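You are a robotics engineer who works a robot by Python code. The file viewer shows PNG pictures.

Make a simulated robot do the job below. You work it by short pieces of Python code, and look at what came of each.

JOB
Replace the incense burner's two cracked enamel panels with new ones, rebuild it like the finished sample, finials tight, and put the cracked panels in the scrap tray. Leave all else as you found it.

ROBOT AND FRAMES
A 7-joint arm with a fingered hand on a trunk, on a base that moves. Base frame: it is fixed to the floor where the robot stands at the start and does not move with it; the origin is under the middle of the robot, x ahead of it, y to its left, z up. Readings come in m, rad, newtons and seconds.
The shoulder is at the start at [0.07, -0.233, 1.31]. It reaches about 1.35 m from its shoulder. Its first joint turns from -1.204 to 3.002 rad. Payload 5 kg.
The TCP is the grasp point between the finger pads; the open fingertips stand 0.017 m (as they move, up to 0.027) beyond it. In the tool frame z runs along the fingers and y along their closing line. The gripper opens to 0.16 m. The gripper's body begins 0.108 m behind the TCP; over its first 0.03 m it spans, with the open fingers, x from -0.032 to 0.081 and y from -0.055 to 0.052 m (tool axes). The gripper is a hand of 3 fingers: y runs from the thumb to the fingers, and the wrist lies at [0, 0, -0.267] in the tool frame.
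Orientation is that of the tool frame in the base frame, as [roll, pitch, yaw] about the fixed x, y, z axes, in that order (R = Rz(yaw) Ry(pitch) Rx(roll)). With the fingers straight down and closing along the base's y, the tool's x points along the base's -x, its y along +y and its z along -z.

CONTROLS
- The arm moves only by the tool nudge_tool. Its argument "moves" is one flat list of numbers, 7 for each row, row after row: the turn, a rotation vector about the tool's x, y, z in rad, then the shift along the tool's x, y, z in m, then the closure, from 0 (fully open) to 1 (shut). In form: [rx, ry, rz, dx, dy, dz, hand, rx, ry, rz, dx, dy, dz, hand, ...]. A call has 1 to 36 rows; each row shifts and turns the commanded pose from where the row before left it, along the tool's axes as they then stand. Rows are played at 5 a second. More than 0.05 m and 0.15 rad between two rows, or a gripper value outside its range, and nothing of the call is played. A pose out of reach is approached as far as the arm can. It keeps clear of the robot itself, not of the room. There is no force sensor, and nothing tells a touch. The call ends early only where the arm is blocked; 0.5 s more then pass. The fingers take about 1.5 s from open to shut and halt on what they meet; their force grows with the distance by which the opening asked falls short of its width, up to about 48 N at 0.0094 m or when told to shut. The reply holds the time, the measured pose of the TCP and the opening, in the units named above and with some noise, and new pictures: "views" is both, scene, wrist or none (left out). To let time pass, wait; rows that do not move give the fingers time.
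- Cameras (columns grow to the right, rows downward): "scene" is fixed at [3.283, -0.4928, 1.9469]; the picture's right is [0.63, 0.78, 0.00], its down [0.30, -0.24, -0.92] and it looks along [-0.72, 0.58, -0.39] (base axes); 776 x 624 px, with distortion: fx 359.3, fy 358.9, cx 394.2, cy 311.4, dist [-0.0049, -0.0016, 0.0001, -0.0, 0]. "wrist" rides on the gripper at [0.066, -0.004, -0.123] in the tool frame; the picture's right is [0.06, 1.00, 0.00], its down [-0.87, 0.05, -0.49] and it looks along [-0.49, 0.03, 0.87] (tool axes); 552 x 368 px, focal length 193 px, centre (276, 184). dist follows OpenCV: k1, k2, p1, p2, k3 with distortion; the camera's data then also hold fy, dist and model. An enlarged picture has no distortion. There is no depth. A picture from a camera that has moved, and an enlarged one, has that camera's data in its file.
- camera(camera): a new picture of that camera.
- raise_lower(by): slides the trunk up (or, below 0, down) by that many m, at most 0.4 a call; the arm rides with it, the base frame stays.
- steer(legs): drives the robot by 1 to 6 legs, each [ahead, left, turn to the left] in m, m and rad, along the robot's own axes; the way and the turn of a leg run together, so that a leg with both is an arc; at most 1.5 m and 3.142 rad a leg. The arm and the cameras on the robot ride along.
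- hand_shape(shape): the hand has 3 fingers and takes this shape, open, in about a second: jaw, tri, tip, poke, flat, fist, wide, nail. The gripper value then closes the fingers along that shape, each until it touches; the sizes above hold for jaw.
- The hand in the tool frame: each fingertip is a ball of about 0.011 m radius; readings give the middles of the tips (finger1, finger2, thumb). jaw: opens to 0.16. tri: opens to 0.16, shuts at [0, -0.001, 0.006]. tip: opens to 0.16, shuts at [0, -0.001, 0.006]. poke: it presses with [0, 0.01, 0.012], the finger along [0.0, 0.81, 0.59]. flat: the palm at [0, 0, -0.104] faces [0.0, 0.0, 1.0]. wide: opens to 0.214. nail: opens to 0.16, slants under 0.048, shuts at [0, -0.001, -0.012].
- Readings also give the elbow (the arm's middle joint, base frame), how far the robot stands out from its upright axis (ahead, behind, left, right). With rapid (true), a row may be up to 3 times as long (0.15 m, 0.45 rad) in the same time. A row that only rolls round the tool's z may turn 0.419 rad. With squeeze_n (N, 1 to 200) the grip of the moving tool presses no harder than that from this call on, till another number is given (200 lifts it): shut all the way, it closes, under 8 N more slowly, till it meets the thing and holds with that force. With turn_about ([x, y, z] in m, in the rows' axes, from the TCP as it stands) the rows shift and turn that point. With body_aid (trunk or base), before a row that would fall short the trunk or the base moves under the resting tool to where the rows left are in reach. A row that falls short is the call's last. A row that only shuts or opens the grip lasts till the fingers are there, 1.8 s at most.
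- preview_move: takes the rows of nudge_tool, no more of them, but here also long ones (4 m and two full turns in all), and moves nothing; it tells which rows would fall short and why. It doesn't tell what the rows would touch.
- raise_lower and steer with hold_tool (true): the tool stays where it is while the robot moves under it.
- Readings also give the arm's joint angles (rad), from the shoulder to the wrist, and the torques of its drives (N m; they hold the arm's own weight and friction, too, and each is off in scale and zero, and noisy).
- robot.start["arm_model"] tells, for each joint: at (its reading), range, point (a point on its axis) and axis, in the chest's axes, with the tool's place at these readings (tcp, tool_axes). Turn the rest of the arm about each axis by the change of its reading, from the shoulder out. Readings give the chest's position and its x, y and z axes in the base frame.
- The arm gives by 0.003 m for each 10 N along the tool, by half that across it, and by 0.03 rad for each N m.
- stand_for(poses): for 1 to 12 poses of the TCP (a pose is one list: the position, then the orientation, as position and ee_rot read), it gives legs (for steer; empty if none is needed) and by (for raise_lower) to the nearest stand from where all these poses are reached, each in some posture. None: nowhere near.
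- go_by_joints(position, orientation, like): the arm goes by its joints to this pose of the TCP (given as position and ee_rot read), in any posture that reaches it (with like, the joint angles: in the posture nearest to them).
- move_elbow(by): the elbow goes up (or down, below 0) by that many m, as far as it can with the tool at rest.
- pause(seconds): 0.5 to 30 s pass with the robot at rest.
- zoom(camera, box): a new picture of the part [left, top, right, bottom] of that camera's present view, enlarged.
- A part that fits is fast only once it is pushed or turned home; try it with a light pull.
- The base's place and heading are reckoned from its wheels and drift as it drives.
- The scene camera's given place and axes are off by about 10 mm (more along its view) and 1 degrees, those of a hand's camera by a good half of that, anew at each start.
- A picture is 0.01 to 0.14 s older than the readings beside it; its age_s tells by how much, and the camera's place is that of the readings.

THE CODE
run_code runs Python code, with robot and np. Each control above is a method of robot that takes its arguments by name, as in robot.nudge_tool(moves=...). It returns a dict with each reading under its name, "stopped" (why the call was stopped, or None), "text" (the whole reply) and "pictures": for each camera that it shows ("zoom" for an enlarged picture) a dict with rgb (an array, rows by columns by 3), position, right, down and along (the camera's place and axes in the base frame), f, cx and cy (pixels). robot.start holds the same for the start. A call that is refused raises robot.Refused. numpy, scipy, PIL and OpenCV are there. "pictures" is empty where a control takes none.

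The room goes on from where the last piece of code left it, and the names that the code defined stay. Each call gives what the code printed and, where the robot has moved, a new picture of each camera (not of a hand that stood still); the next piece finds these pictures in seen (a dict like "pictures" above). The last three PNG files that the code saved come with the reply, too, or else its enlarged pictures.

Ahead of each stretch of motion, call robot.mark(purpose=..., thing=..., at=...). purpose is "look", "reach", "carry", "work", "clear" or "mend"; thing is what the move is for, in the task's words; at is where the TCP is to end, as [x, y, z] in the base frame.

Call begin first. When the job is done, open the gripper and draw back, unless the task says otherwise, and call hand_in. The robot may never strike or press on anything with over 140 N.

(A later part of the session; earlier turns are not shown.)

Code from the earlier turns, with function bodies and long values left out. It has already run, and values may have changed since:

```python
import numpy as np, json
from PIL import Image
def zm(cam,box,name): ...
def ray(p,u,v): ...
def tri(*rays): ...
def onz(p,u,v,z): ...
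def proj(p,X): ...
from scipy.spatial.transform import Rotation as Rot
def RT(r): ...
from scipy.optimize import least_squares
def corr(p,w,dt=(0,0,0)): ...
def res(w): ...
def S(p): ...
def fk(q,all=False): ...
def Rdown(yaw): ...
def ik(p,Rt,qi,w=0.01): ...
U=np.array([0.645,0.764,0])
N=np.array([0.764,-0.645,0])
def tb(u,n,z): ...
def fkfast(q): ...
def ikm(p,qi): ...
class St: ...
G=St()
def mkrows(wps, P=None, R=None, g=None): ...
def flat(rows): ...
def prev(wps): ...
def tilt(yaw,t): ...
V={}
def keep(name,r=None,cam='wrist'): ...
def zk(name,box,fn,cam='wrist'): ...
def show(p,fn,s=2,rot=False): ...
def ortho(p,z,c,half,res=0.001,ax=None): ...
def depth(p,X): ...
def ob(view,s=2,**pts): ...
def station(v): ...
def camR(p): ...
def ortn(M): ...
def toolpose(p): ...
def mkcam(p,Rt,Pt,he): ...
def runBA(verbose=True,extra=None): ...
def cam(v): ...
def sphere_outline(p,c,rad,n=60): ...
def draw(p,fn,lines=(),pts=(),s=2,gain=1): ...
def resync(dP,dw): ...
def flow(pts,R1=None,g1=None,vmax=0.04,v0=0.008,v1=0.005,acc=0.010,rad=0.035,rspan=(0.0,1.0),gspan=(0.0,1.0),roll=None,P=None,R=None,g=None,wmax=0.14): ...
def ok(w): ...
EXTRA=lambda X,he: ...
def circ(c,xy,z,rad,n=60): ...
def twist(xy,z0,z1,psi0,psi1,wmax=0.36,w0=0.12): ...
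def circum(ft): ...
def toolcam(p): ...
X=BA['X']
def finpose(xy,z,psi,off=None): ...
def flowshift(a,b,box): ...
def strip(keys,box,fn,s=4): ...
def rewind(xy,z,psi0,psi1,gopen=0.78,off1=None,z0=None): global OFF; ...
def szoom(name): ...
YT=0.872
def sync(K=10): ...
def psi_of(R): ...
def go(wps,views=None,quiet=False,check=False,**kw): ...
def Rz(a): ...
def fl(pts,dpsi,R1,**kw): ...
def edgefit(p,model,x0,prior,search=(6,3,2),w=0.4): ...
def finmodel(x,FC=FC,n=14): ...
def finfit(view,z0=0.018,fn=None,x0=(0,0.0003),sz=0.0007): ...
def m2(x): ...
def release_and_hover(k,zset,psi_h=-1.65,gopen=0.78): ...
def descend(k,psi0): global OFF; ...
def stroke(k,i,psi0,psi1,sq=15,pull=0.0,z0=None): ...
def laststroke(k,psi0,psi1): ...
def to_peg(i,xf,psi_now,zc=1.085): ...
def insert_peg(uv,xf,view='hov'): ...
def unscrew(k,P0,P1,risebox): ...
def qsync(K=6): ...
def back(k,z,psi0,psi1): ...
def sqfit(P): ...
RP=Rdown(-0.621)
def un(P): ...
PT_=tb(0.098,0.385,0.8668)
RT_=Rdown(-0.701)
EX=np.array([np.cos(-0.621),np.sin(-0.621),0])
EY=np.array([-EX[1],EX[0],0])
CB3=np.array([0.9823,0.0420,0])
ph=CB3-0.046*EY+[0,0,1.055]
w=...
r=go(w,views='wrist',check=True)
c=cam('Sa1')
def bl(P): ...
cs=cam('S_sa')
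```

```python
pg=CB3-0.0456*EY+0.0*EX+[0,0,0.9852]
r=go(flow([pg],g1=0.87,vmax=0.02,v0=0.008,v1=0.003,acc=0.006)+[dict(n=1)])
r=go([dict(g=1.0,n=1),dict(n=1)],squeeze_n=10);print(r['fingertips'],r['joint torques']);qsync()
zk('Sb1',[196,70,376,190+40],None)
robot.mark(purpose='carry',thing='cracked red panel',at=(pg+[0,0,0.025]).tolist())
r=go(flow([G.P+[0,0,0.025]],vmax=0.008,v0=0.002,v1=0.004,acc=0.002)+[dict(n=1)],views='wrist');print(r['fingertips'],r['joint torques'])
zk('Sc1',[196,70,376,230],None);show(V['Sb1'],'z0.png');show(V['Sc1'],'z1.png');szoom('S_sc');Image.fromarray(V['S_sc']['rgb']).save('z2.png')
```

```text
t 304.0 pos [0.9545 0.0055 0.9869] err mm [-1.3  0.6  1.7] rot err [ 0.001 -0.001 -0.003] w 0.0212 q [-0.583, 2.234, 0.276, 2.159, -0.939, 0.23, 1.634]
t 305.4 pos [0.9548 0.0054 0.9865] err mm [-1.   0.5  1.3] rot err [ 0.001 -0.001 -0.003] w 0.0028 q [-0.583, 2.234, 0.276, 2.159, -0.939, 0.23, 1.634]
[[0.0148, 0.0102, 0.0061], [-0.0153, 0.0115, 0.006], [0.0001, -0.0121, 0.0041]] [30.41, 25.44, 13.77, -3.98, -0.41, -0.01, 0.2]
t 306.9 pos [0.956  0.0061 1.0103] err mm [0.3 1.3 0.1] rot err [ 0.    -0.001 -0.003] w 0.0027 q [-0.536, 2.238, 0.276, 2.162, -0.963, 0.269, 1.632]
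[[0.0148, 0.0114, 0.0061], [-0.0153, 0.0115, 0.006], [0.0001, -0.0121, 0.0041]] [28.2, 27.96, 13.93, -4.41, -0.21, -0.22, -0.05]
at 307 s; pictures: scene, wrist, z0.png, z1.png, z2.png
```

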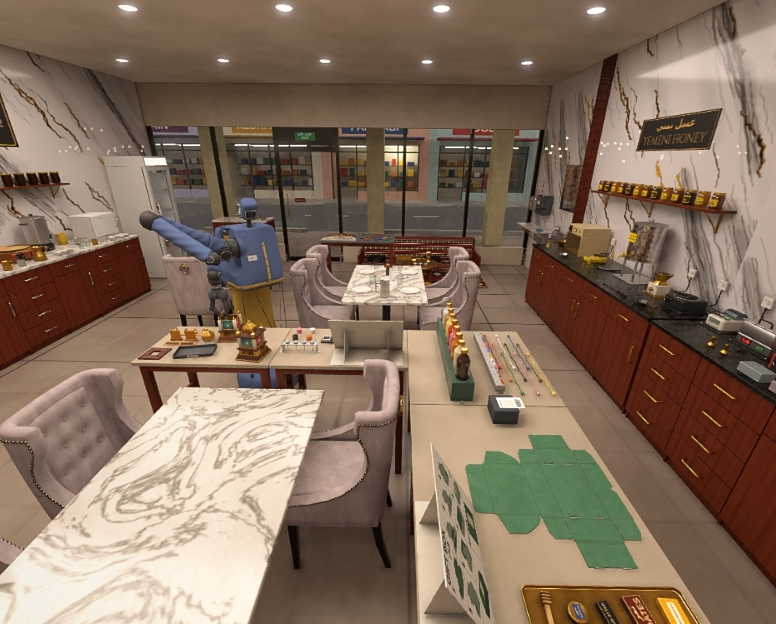

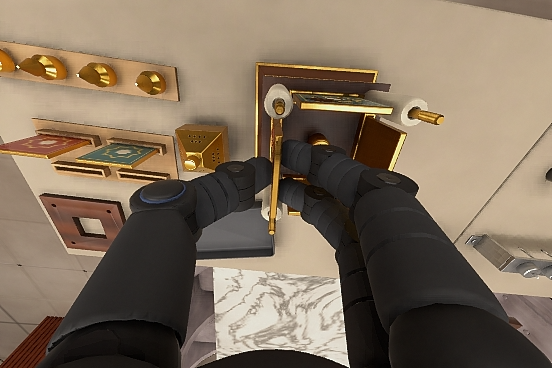

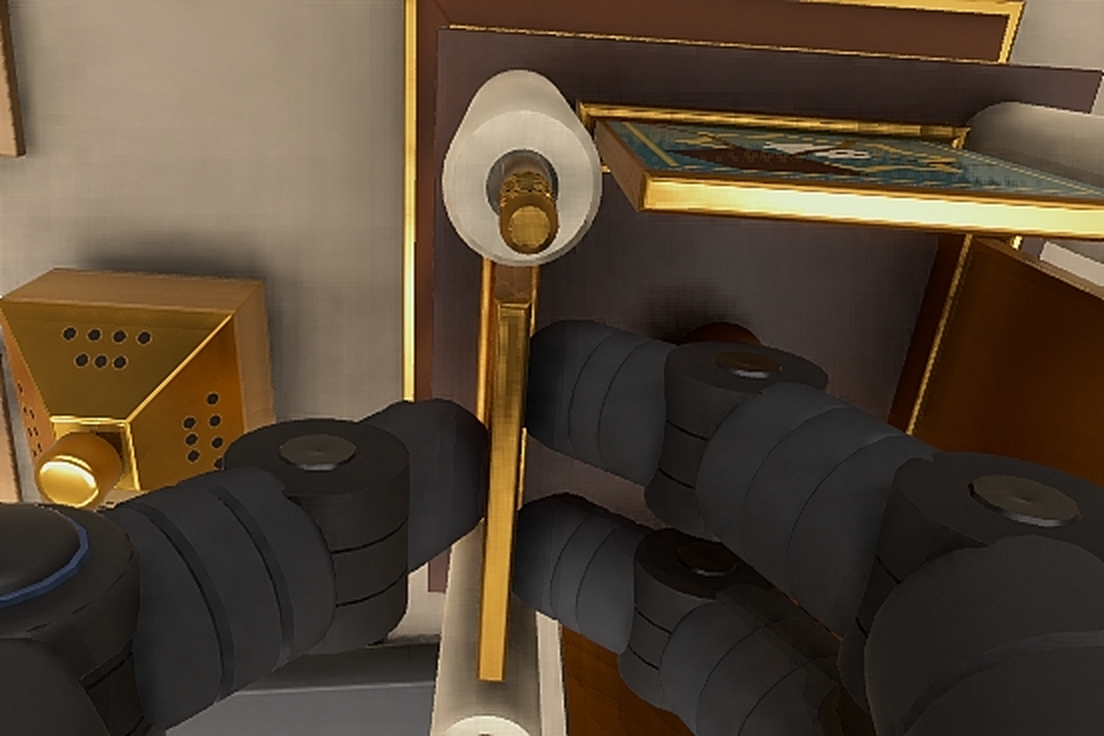

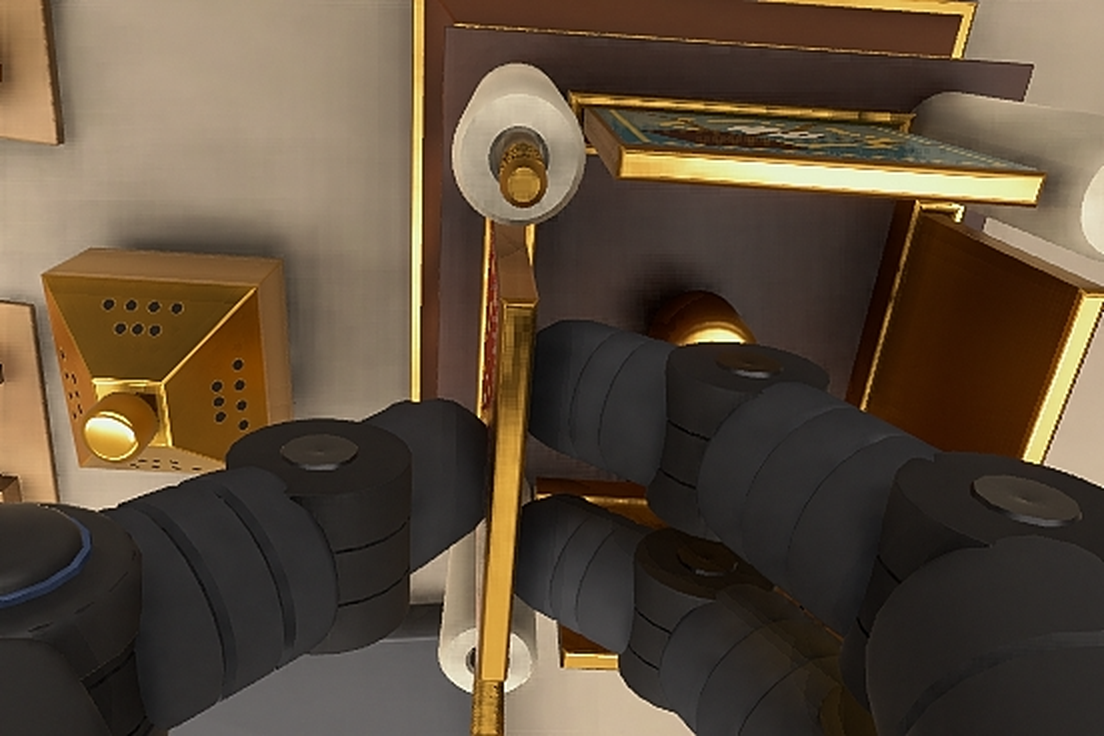

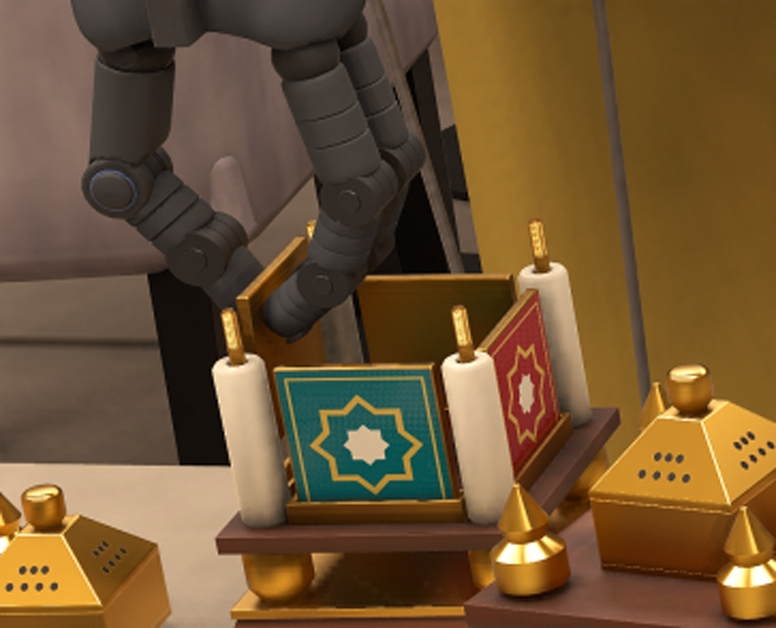

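```python
def Rx(a): return Rot.from_euler('x',a).as_matrix()
TC=tb(0.326,0.355,0);TS=U*np.cos(np.radians(10.6))-N*np.sin(np.radians(10.6));PSI_T=np.arctan2(TS[1],TS[0])-np.pi/2;print(PSI_T)
Rt_=Rdown(PSI_T)@Rx(-0.78);edge=np.array([0,-0.003,0.0625])
pt=TC+0.072*TS+[0,0,0.8560]-Rt_@edge
robot.mark(purpose='carry',thing='cracked red panel',at=pt.tolist())
w=flow([[G.P[0],G.P[1],1.115],[pt[0],pt[1],1.06],pt],R1=Rt_,rad=[0.025,0.07],rspan=(0.3,0.85),v0=0.005,v1=0.003,acc=0.007)+[dict(n=1)]
print(len(w),pt)
r=go(w,views='wrist',check=True);print(r['fingertips'],r['joint torques'])
V['S_t1']=zm('scene',[165,320,225,370],'z2.png')
```

```text
-0.5161361564736586
17 [ 1.0664 -0.1737  0.9025]
t 310.3 pos [ 1.0678 -0.1746  0.9035] err mm [ 1.4 -0.9  1. ] rot err [0.002 0.004 0.005] w 0.0028 q [-0.62, 1.735, 0.15, 1.606, -0.485, 0.665, 0.937]
[[0.0148, 0.0114, 0.0061], [-0.0153, 0.0115, 0.006], [0.0001, -0.0121, 0.0041]] [22.79, 40.04, 17.2, -1.36, 1.95, 0.66, 0.11]
at 310 s; pictures: scene, wrist, z2.png
```

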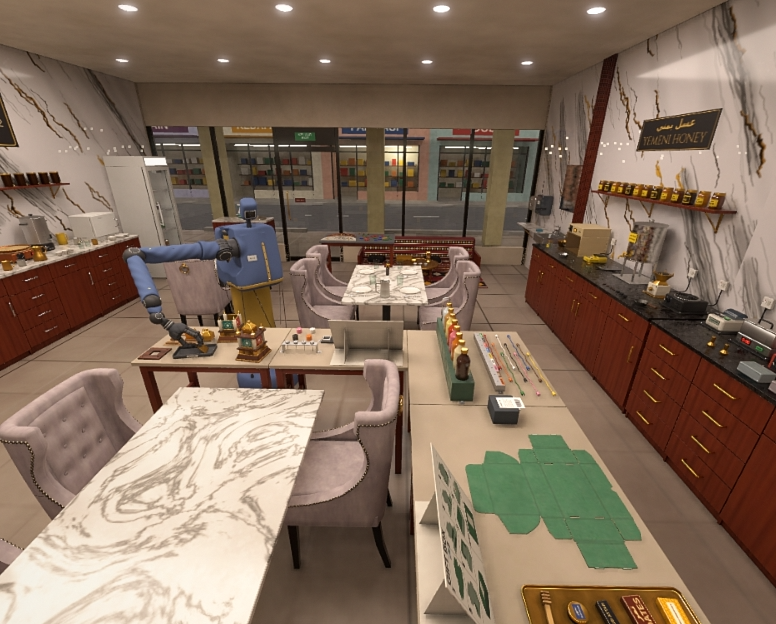

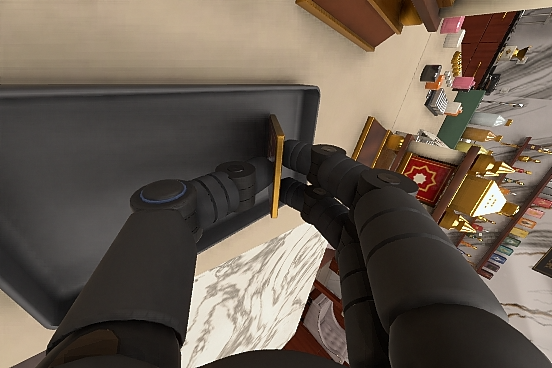

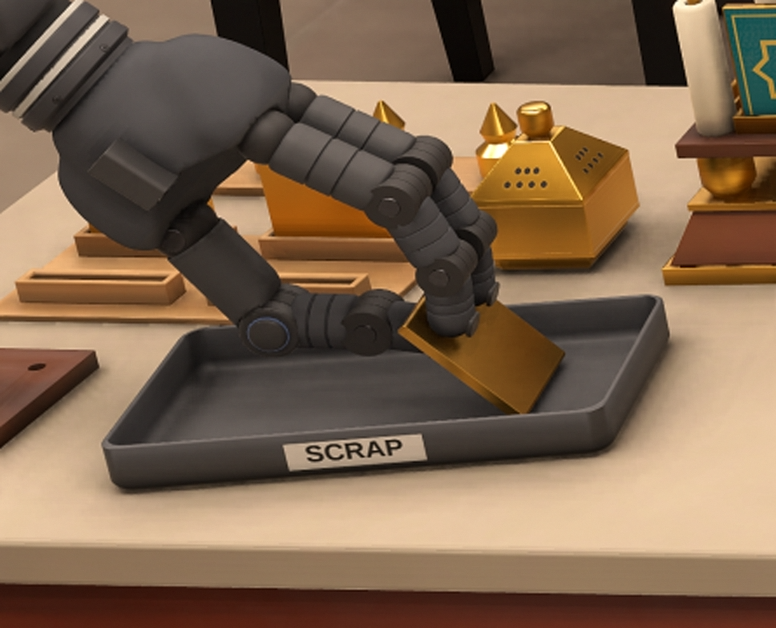

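```python
robot.mark(purpose='clear',thing='cracked red panel',at=(G.P-0.03*TS+[0,0,0.005]).tolist())
go([dict(p=G.P-[0,0,0.002],n=1),dict(g=0.88,n=1)],quiet=True)
NR=(X['redA']+X['redC'])/2;NT=(X['tealA']+X['tealC'])/2;print(NR,NT,un(NR),un(NT))
ph=np.array([NR[0],NR[1],0.975]);p0=G.P.copy()
w1=flow([p0-0.03*TS+[0,0,0.003],p0-0.05*TS+[0,0,0.10]],rad=0.012,vmax=0.03,v0=0.005,v1=0.025,acc=0.004)
robot.mark(purpose='reach',thing='new red panel',at=[NR[0],NR[1],0.916])
w2=flow([[ph[0],ph[1],1.03],ph],R1=Rdown(YT),g1=0.85,rad=0.045,rspan=(0,0.85),v0=0.025,P=w1[-1]['p'],R=G.R,wmax=0.2)
r=go(w1+w2+[dict(n=2)],views='wrist',rapid=True,check=True);print(r['fingertips'],qsync());keep('Ta',r)
show(zk('Ta1',[186,70,366,190],None),'z1.png');V['S_t2']=zm('scene',[165,320,225,370],'z2.png')
```

```text
[ 0.8104 -0.2566  0.924 ] [ 0.8715 -0.184   0.9237] [0.1271 0.2073] [0.222  0.2071]
would fall short: row 11, 12, 13, 14, 15, 16, 17, 18, 19, 20 (row 11: joint 5 at its end (1 is at the shoulder); short by 0.027 m and 0.175 rad; another posture of the arm reaches the last pose; with body_aid the robot looks for a place from which the rows are in reach)
fingertips at the last pose, as now bent (base frame): [[0.785, -0.256, 0.969], [0.805, -0.233, 0.969], [0.83, -0.273, 0.97]]
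Traceback (most recent call last):
  File "code84", line 9, in <module>
    r=go(w1+w2+[dict(n=2)],views='wrist',rapid=True,check=True);print(r['fingertips'],qsync());keep('Ta',r)
  File "code56", line 18, in go
    if check and not ok(wps): raise RuntimeError('would fall short')
                              ^^^^^^^^^^^^^^^^^^^^^^^^^^^^^^^^^^^^^^
RuntimeError: would fall short
at 312 s; pictures: scene, wrist
```

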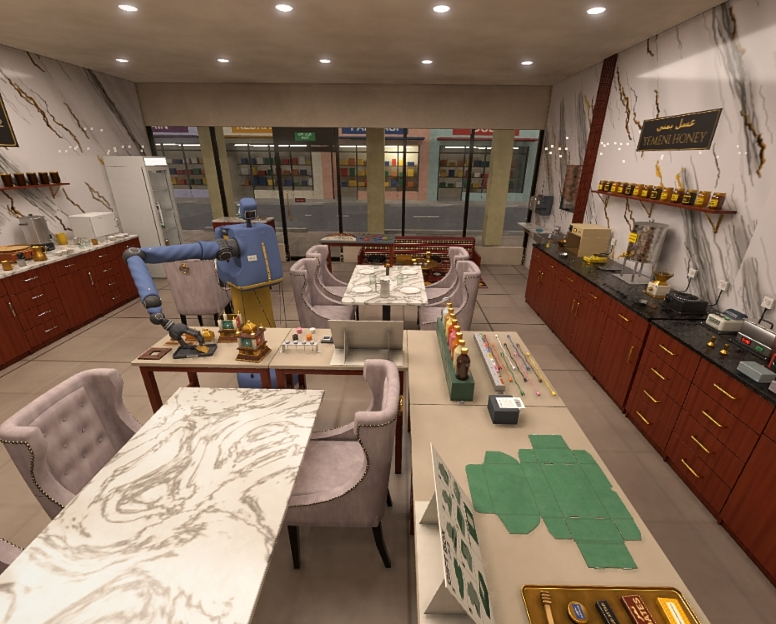

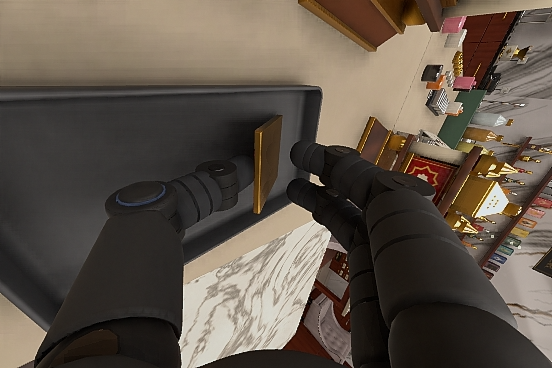

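```python
def wayout(ph,psi1,g1,ztop=1.03):
    p0=G.P.copy()
    w1=flow([p0-0.03*TS+[0,0,0.003],p0-0.05*TS+[0,0,0.115]],R1=Rdown(PSI_T),rspan=(0.3,1.0),rad=0.012,vmax=0.03,v0=0.005,v1=0.025,acc=0.004,wmax=0.17)
    w2=fl([[ph[0],ph[1],ztop],ph],psi1-PSI_T,Rdown(psi1),g1=g1,rad=0.045,rspan=(0,0.85),v0=0.025,P=w1[-1]['p'],R=w1[-1]['R'],wmax=0.2)
    return w1+w2+[dict(n=2)]
qsync();w=wayout(ph,YT,0.85);print(len(w),ok(w))
```

```text
20 True
at 312 s; pictures: scene, wrist
```

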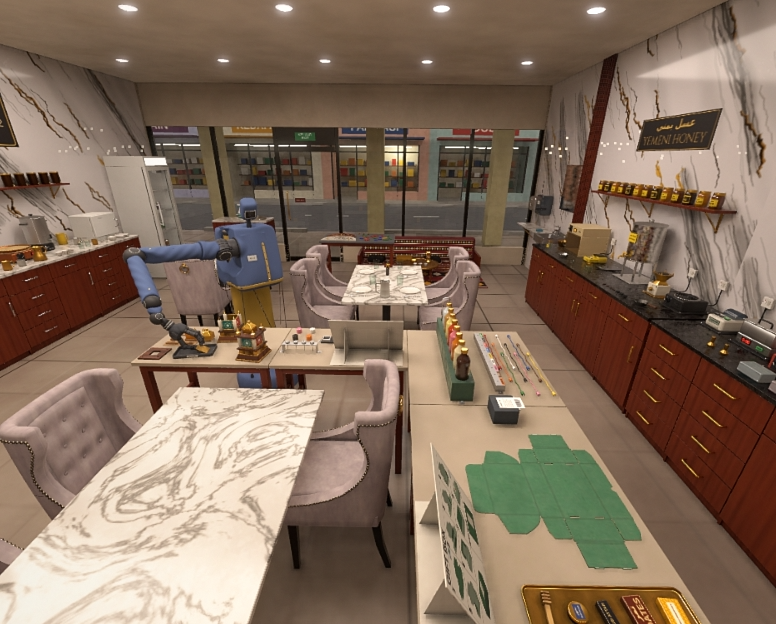

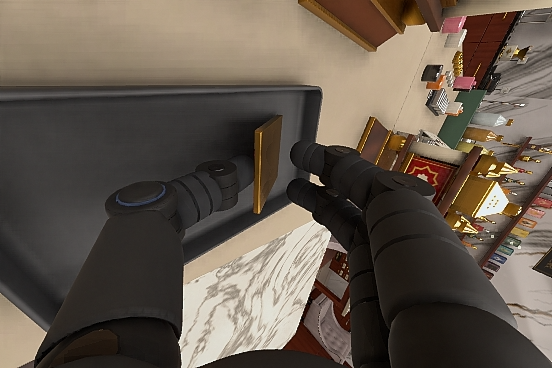

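```python
r=go(w,views='wrist',rapid=True);print(r['fingertips'],qsync());keep('Ta',r)
show(zk('Ta1',[186,70,366,190],None),'z1.png');V['S_t2']=zm('scene',[165,320,225,370],'z2.png')
```

```text
t 316.5 pos [ 0.8089 -0.2573  0.9763] err mm [-1.5 -0.7  1.3] rot err [ 0.003 -0.001 -0.   ] w 0.0228 q [-0.024, 2.218, -0.611, 2.087, -0.731, 0.29, -0.372]
[[0.0156, 0.0222, 0.0064], [-0.0151, 0.0224, 0.0061], [-0.0002, -0.0229, 0.0046]] [-0.1  0.2  0.1]
at 316 s; pictures: scene, wrist, z1.png, z2.png
```

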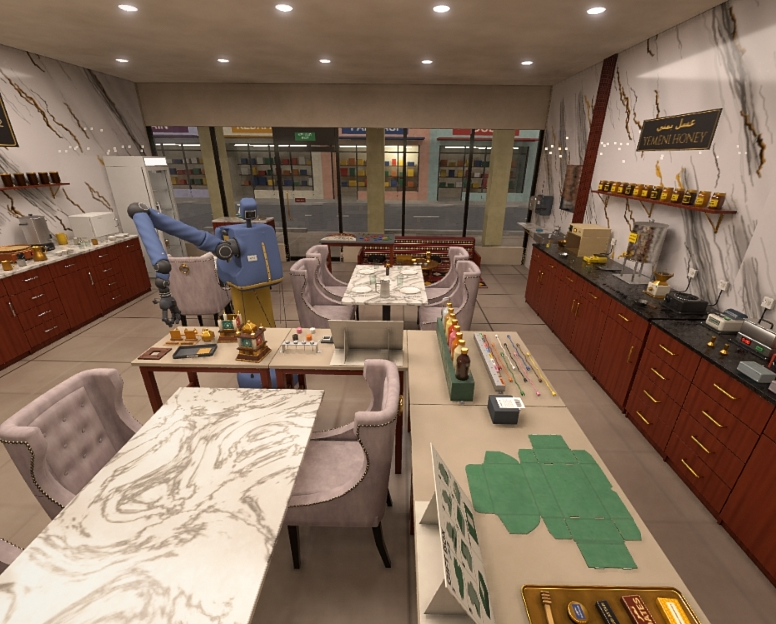

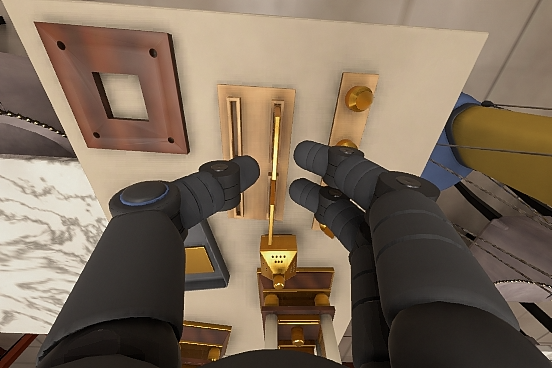

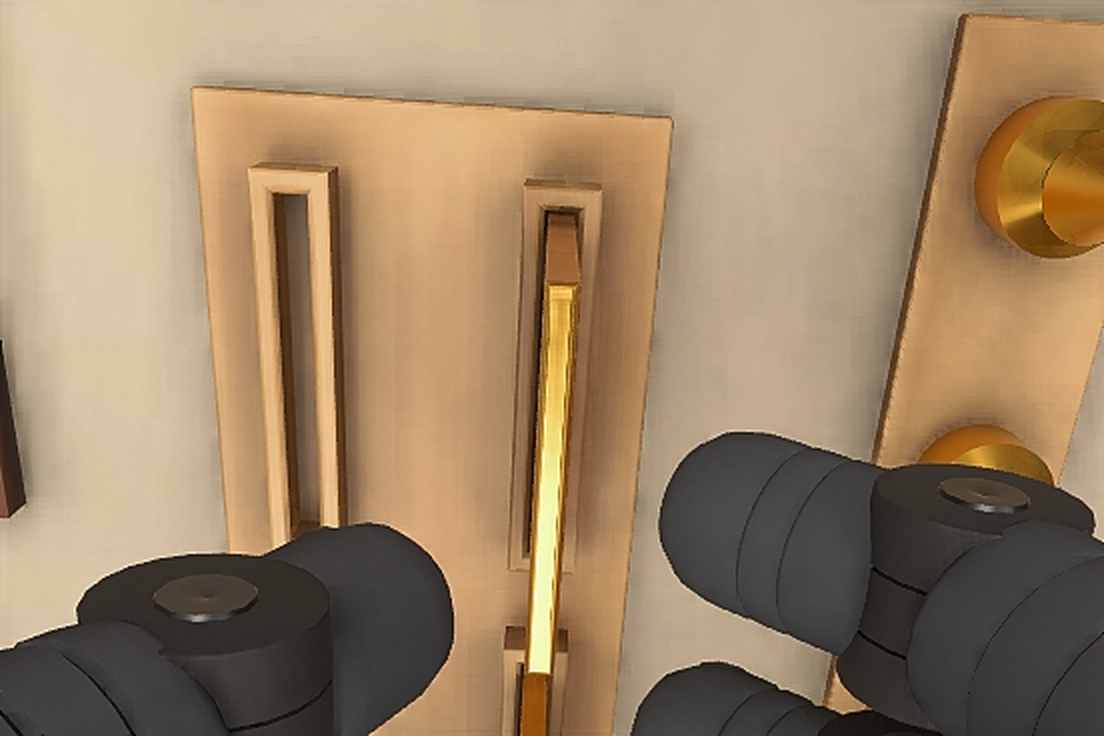

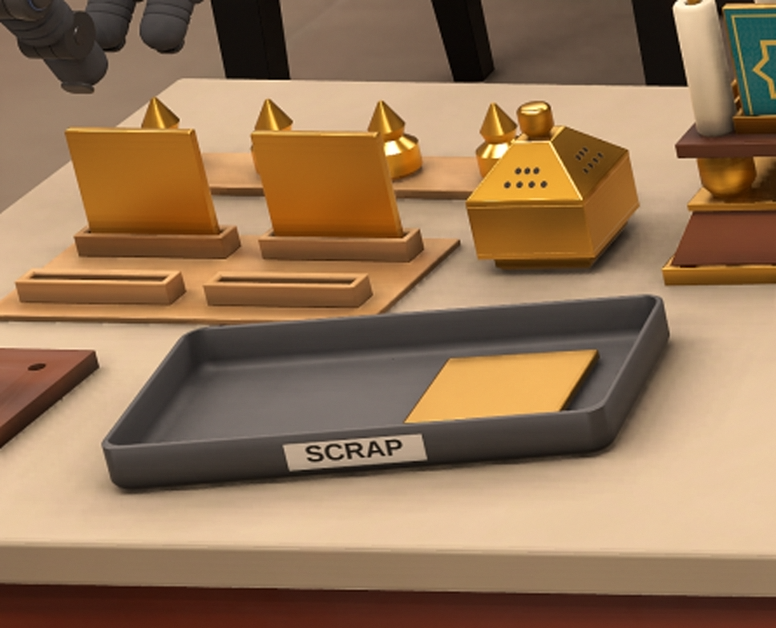

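```python
def rackcentre(view,uvs,z=0.9238):
    c=cam(view);Pq=np.array([onz(c,u/2,v/2,z) for u,v in uvs]);d=(Pq[2]+Pq[3]-Pq[0]-Pq[1])/2
    print('centre',Pq.mean(0),'len',np.linalg.norm(d),'dir',np.arctan2(d[1],d[0]),'thick',np.linalg.norm(Pq[0]-Pq[1]),'hand',c['tool'][1],G.P);return Pq.mean(0)-c['tool'][1]+G.P*[1,1,0]+[0,0,c['tool'][1][2]],np.arctan2(d[1],d[0])
pc,yaw=rackcentre('Ta1',[(548,283),(581,284),(551,673),(527,672)])
Rg=Rdown(yaw);pg=np.array([pc[0],pc[1],0.9150])+Rg@np.array([0,0.0006,0])
r=go(flow([pg],R1=Rg,g1=0.87,vmax=0.02,v0=0.008,v1=0.003,acc=0.006)+[dict(n=1)])
r=go([dict(g=1.0,n=1),dict(n=1)],squeeze_n=10);print(r['fingertips'],r['joint torques']);qsync()
zk('Tb1',[196,70,376,230],None)
robot.mark(purpose='carry',thing='new red panel',at=(CB3-0.046*EY+[0,0,0.985]).tolist())
r=go(flow([G.P+[0,0,0.04]],vmax=0.012,v0=0.002,v1=0.004,acc=0.003)+[dict(n=1)],views='wrist');print(r['fingertips'],r['joint torques'])
zk('Tc1',[196,70,376,230],None);show(V['Tb1'],'z0.png');show(V['Tc1'],'z1.png');V['S_t3']=zm('scene',[160,305,210,350],'z2.png')
```

```text
centre [ 0.8102 -0.2574  0.9238] len 0.0631167576000842 dir 0.8727363107054669 thick 0.004698053843322463 hand [ 0.8098 -0.2576  0.976 ] [ 0.8103 -0.2565  0.9751]
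t 318.1 pos [ 0.8098 -0.255   0.9164] err mm [-0.4  0.8  1.4] rot err [ 0.003 -0.001 -0.001] w 0.0211 q [-0.101, 2.136, -0.599, 2.068, -0.709, 0.201, -0.377]
t 319.6 pos [ 0.8098 -0.2551  0.916 ] err mm [-0.4  0.7  1. ] rot err [ 0.003 -0.001 -0.001] w 0.0016 q [-0.101, 2.136, -0.599, 2.068, -0.709, 0.199, -0.377]
[[0.0154, 0.0121, 0.0056], [-0.0147, 0.0104, 0.0063], [0.0001, -0.011, 0.0047]] [15.22, 43.51, 11.03, -4.07, -0.27, -0.26, 0.15]
t 321.2 pos [ 0.8103 -0.2567  0.9553] err mm [-0.1 -0.9  0.2] rot err [ 0.003 -0.002 -0.002] w 0.0018 q [-0.049, 2.19, -0.607, 2.084, -0.724, 0.255, -0.372]
[[0.0154, 0.0121, 0.0056], [-0.0147, 0.0104, 0.0063], [0.0001, -0.011, 0.0047]] [14.6, 43.76, 9.82, -4.85, -0.22, -0.08, 0.1]
at 321 s; pictures: scene, wrist, z0.png, z1.png, z2.png
```

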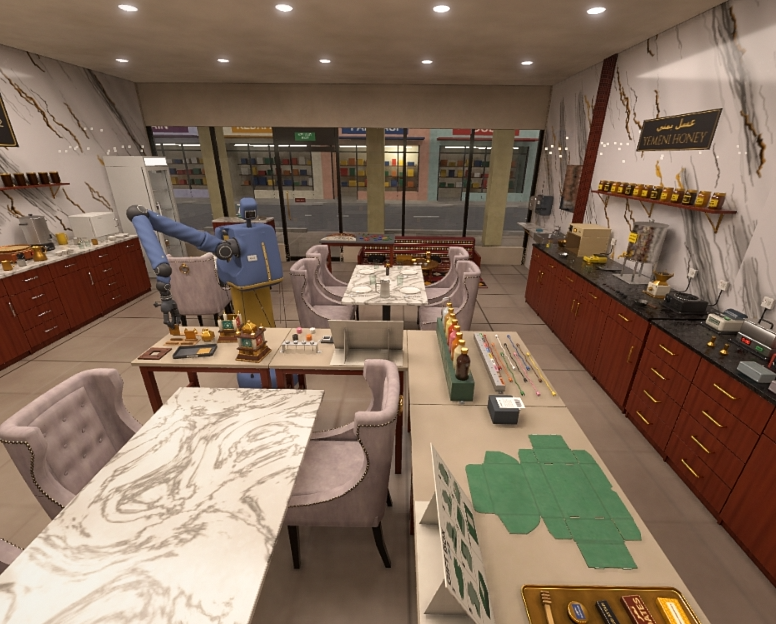

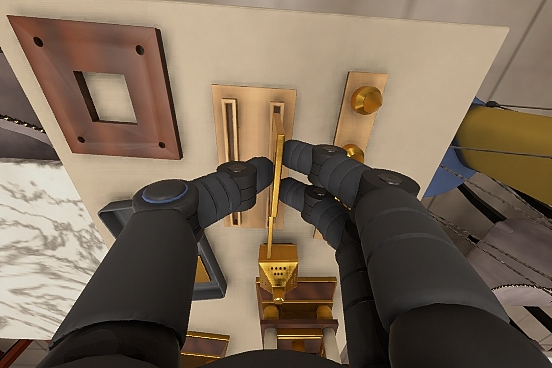

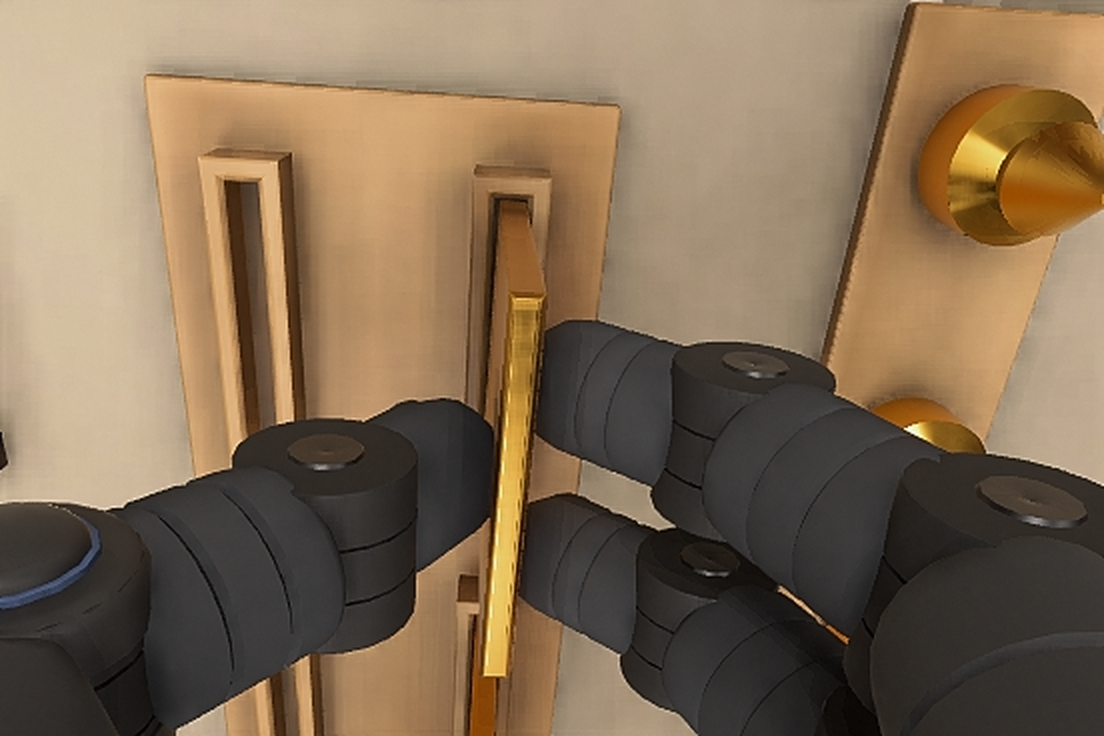

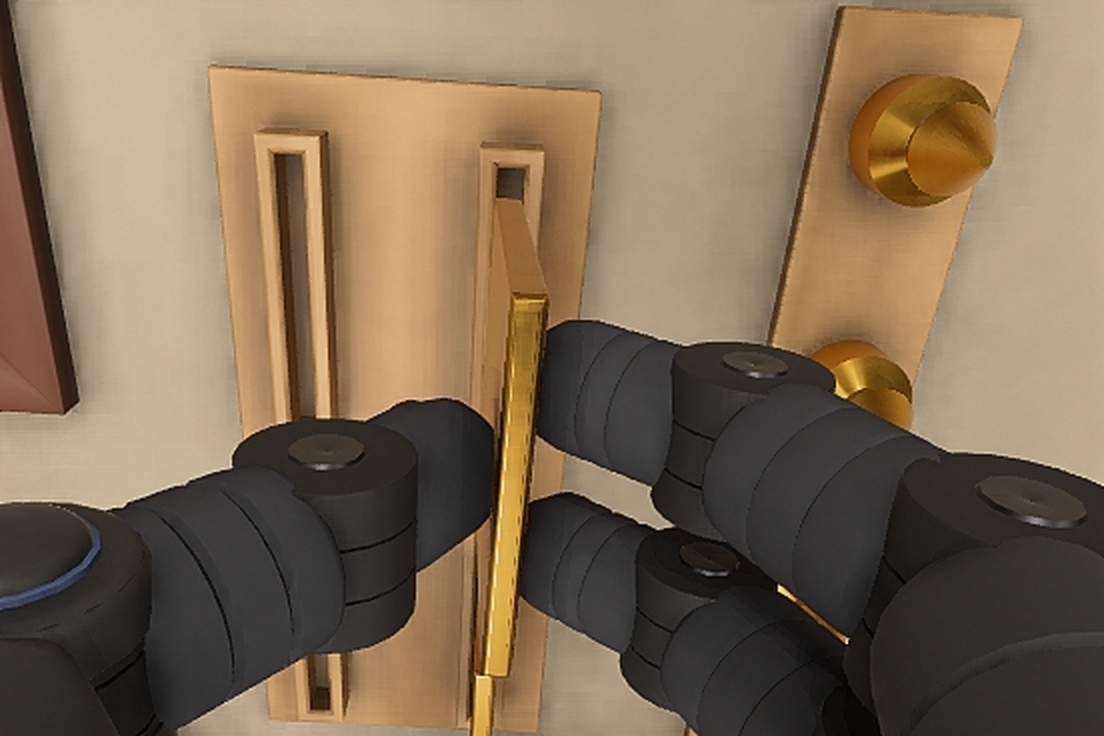

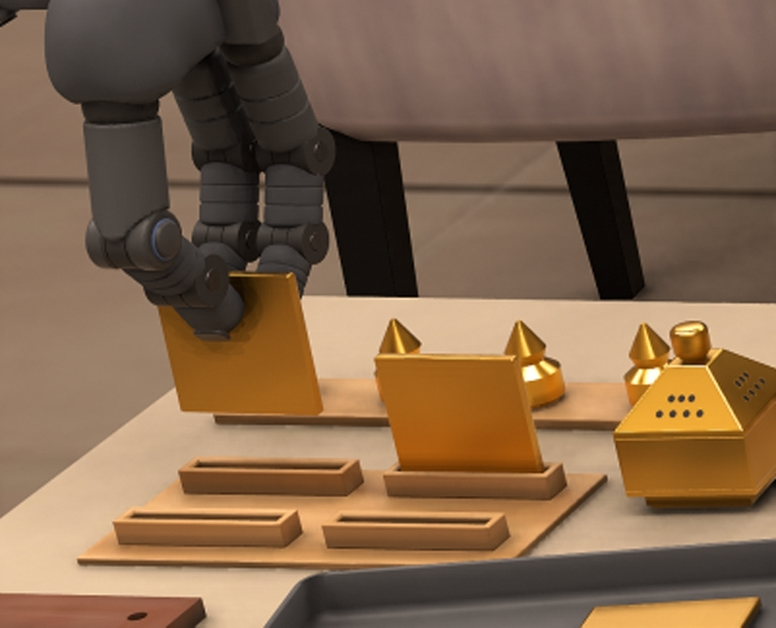

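```python
PW,PTH,PH=0.063,0.0043,0.070
def pcorners(x,H=None):
    H=PH if H is None else H;Rm=Rot.from_rotvec(x[3:6]).as_matrix()
    Cn=np.array([[PW/2,-PTH/2,0],[PW/2,PTH/2,0],[-PW/2,-PTH/2,0],[-PW/2,PTH/2,0],[PW/2,-PTH/2,H],[PW/2,PTH/2,H],[-PW/2,-PTH/2,H],[-PW/2,PTH/2,H]])
    return Cn@Rm.T+x[:3]
def panelfit(view,uvs,z0,scene=None,fitH=False,fn=None):
    tc=toolcam(V[view]);idx=[i for i,u in enumerate(uvs) if u is not None];uv=np.array([uvs[i] for i in idx])/2
    Rt,Pt=toolpose(V[view])
    def f(x):
        Cn=pcorners(x,x[6]);out=[((proj(tc,Cn[idx])-uv)/0.6).ravel(),[(x[2]-z0)/0.001,x[4]/0.02,(x[6]-PH)/(0.003 if fitH else 0.0001)]]
        if scene:
            cs=cam(scene[0]);e=np.array([proj(cs,Pt+Rt@Cn[i])-u for i,u in scene[1].items()]);out.append(((e-e.mean(0))/0.8).ravel())
        return np.concatenate(out)
    s=least_squares(f,[0,0,z0,0,0,0,PH],x_scale=1e-3);x=s.x;Cn=pcorners(x,x[6])
    print('top centre mm',(x[:3]*1000).round(2),'rot',x[3:6].round(4),'H',x[6].round(4),'bottom centre mm',(Cn[4:].mean(0)*1000).round(2),'res',s.fun.round(1))
    if fn: draw(tc,fn,[proj(tc,Cn[[0,1,3,2,0,4,5,1]])],[],gain=1.2)
    return x
xp=panelfit('Tc1',[(511,293),(549,294),(483,675),(507,676),(498,198),(522,199)],-0.0078,scene=('S_t3',{2:(289,274),6:(319,416),4:(180,411)}),fitH=True,fn='z0.png')
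```

```text
top centre mm [ 0.84  1.02 -8.94] rot [0.0396 0.0013 0.0108] H 0.0699 bottom centre mm [ 0.95 -1.74 60.87] res [ 1.9  0.2 -2.2  1.2 -0.3 -0.3  1.4 -0.3  0.5 -1.1 -1.5 -0.6 -1.1  0.1
 -0.  -2.   1.1 -1.6 -1.5  3.6  0.4]
at 321 s; pictures: z0.png
```

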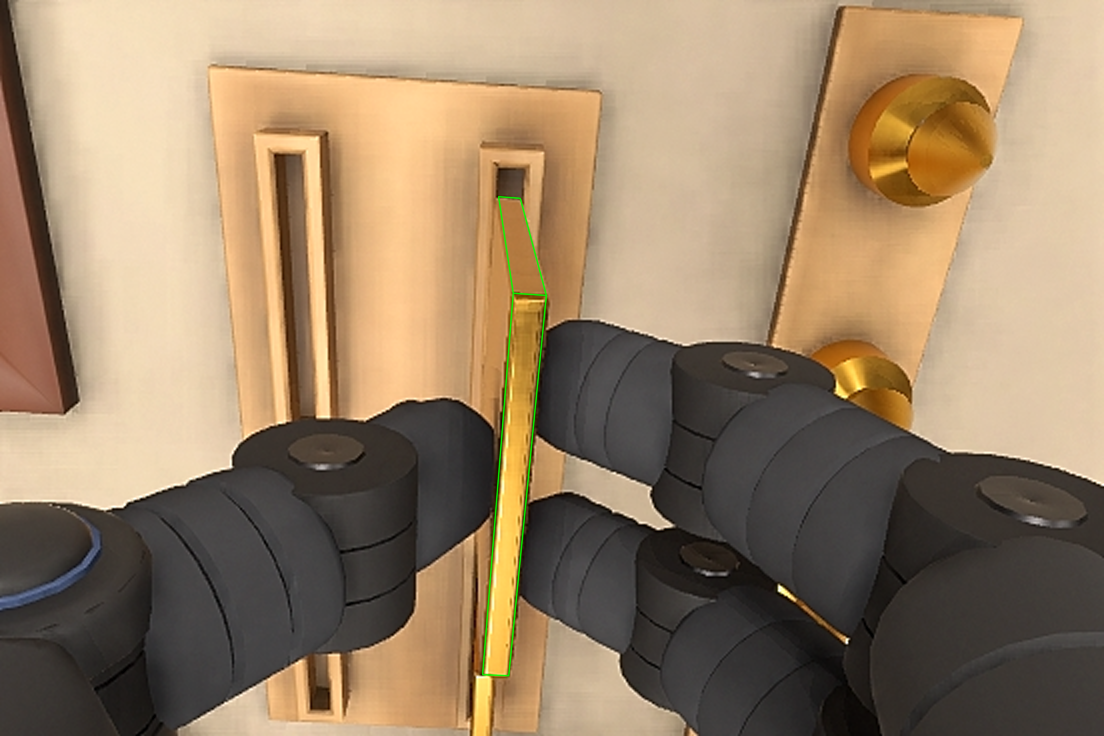

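```python
def panelpose(xp,centre,psi,zb):
    Rin=Rot.from_rotvec(xp[3:6]).as_matrix();R=Rdown(psi)@Rin.T;b=pcorners(xp,xp[6])[4:].mean(0)
    return np.array([centre[0],centre[1],zb])-R@b,R
SR=CB3-0.046*EY;PSR=-0.621+np.pi
ph,Rh=panelpose(xp,SR,PSR,0.946);pa,_=panelpose(xp,SR,PSR,1.06)
w=fl([[G.P[0],G.P[1],1.10],pa,ph],PSR-yaw,Rh,rad=[0.07,0.03],rspan=(0.1,0.68),v0=0.008,v1=0.003,acc=0.006,wmax=0.2)+[dict(n=2)]
r=go(w,views='wrist',rapid=True,check=True);print(r['fingertips'],qsync());keep('Ua',r)
show(zk('Ua1',[130,60,370,220],None),'z0.png');show(zk('Ua2',[206,80,326,160],None),'z1.png');szoom('S_ua');Image.fromarray(V['S_ua']['rgb']).save('z2.png')
```

```text
t 325.8 pos [0.9551 0.0059 1.0082] err mm [-0.1  0.3  1.3] rot err [ 0.007  0.    -0.003] w 0.0018 q [-0.536, 2.332, 0.206, 2.157, -0.88, 0.295, -1.496]
[[0.0154, 0.0121, 0.0056], [-0.0147, 0.0104, 0.0063], [0.0, -0.0111, 0.0041]] [ 0.  -0.   0.1]
at 326 s; pictures: scene, wrist, z0.png, z1.png, z2.png
```

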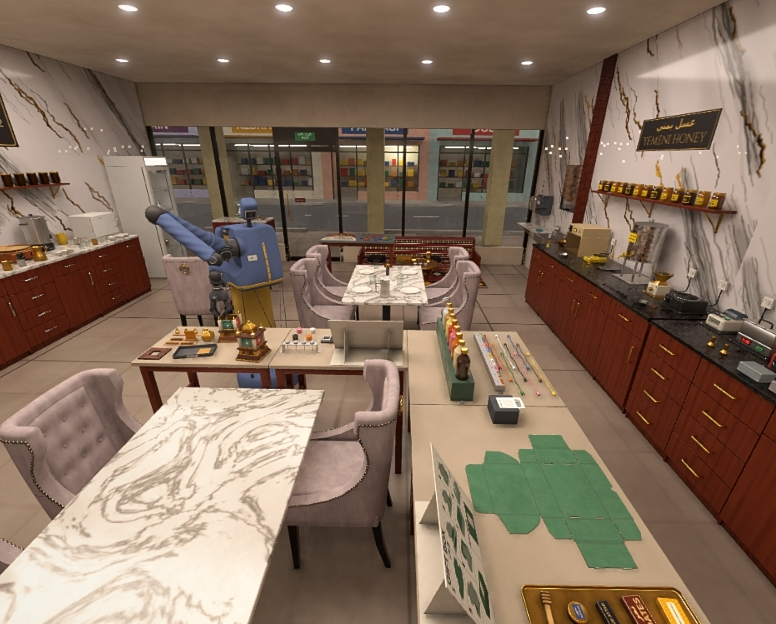

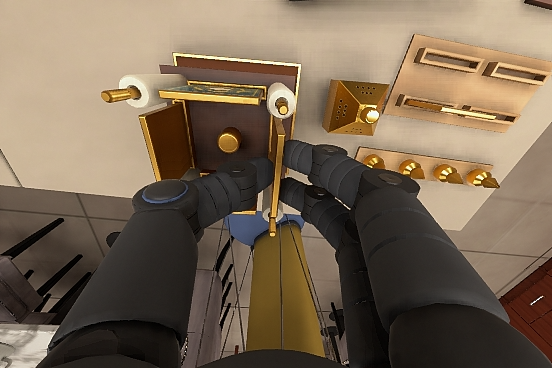

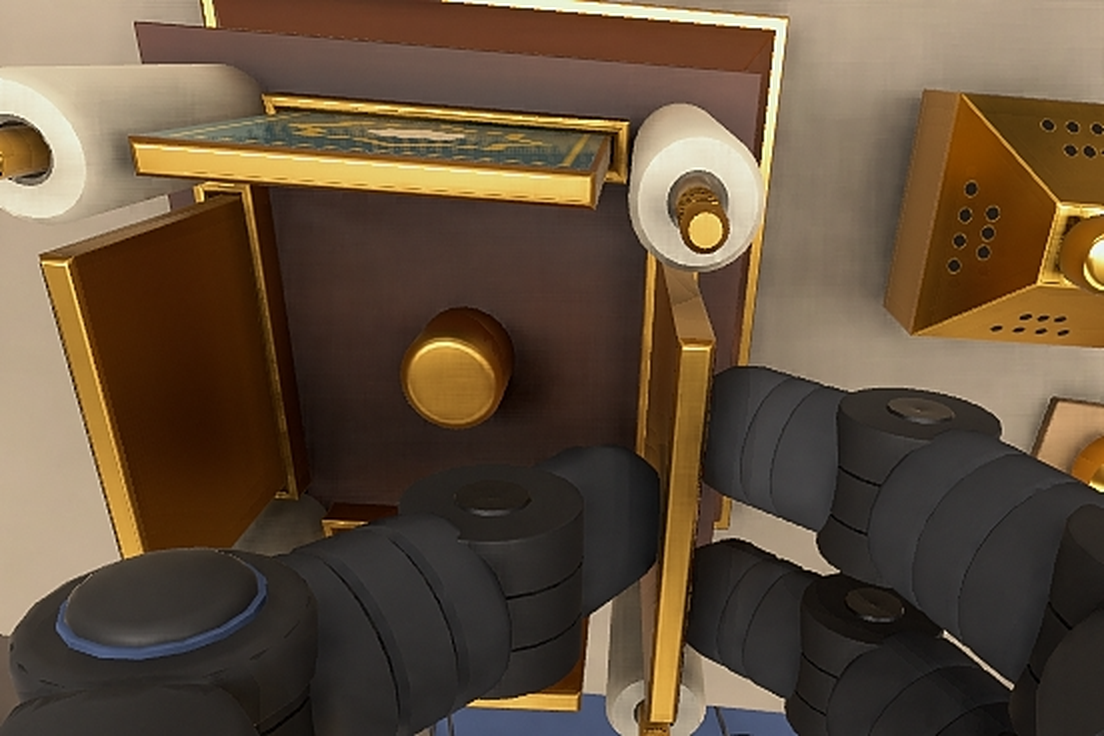

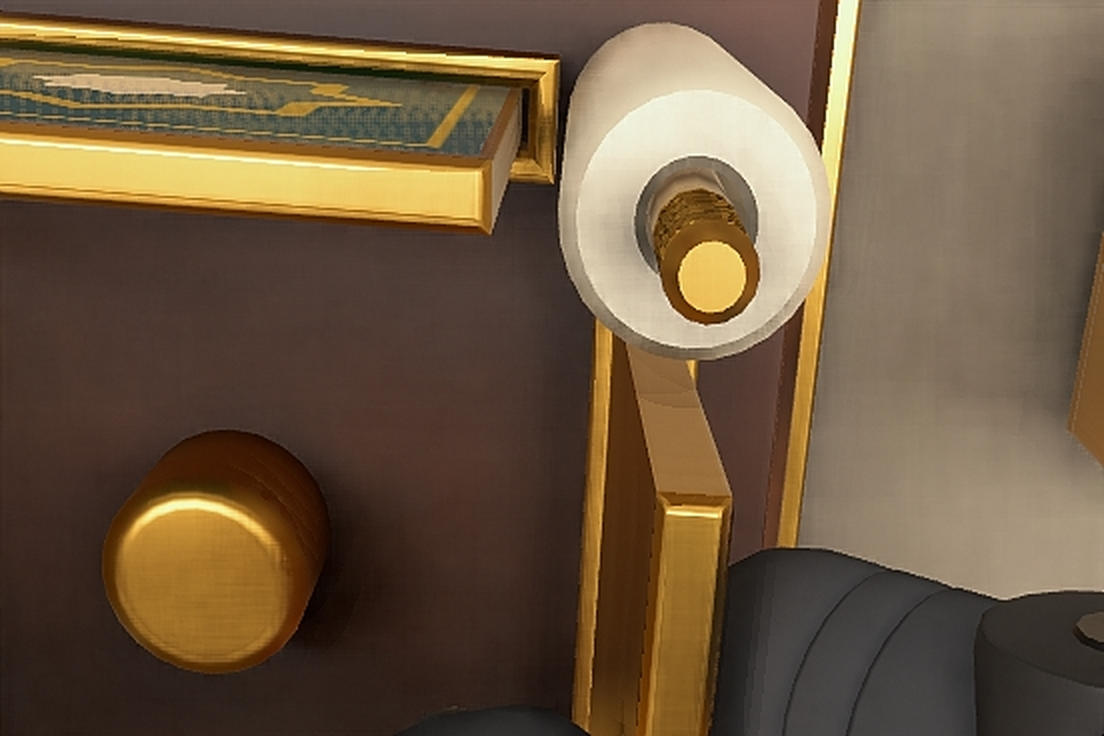

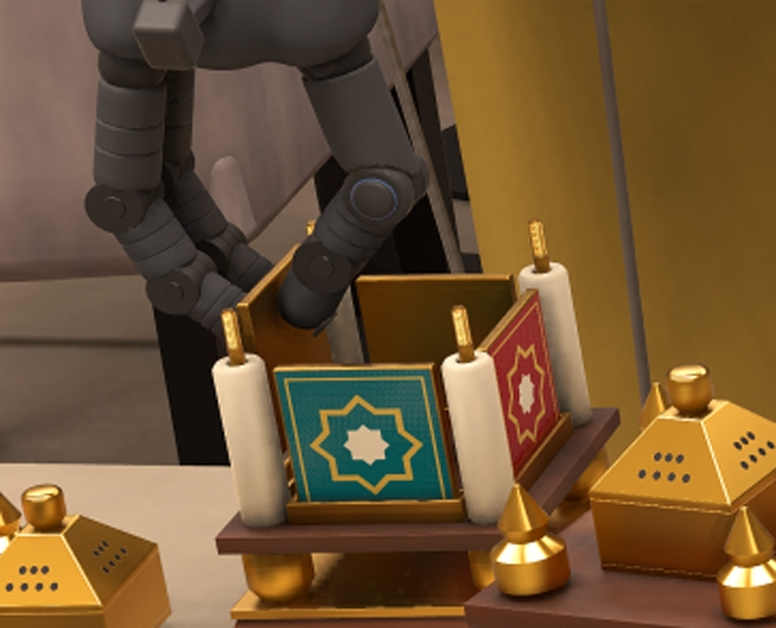

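```python
show(zk('Ua3',[85,60,205,140],None),'z0.png');show(zk('Ua4',[216,170,336,250],None),'z1.png')
```

```text
at 326 s; pictures: z0.png, z1.png
```

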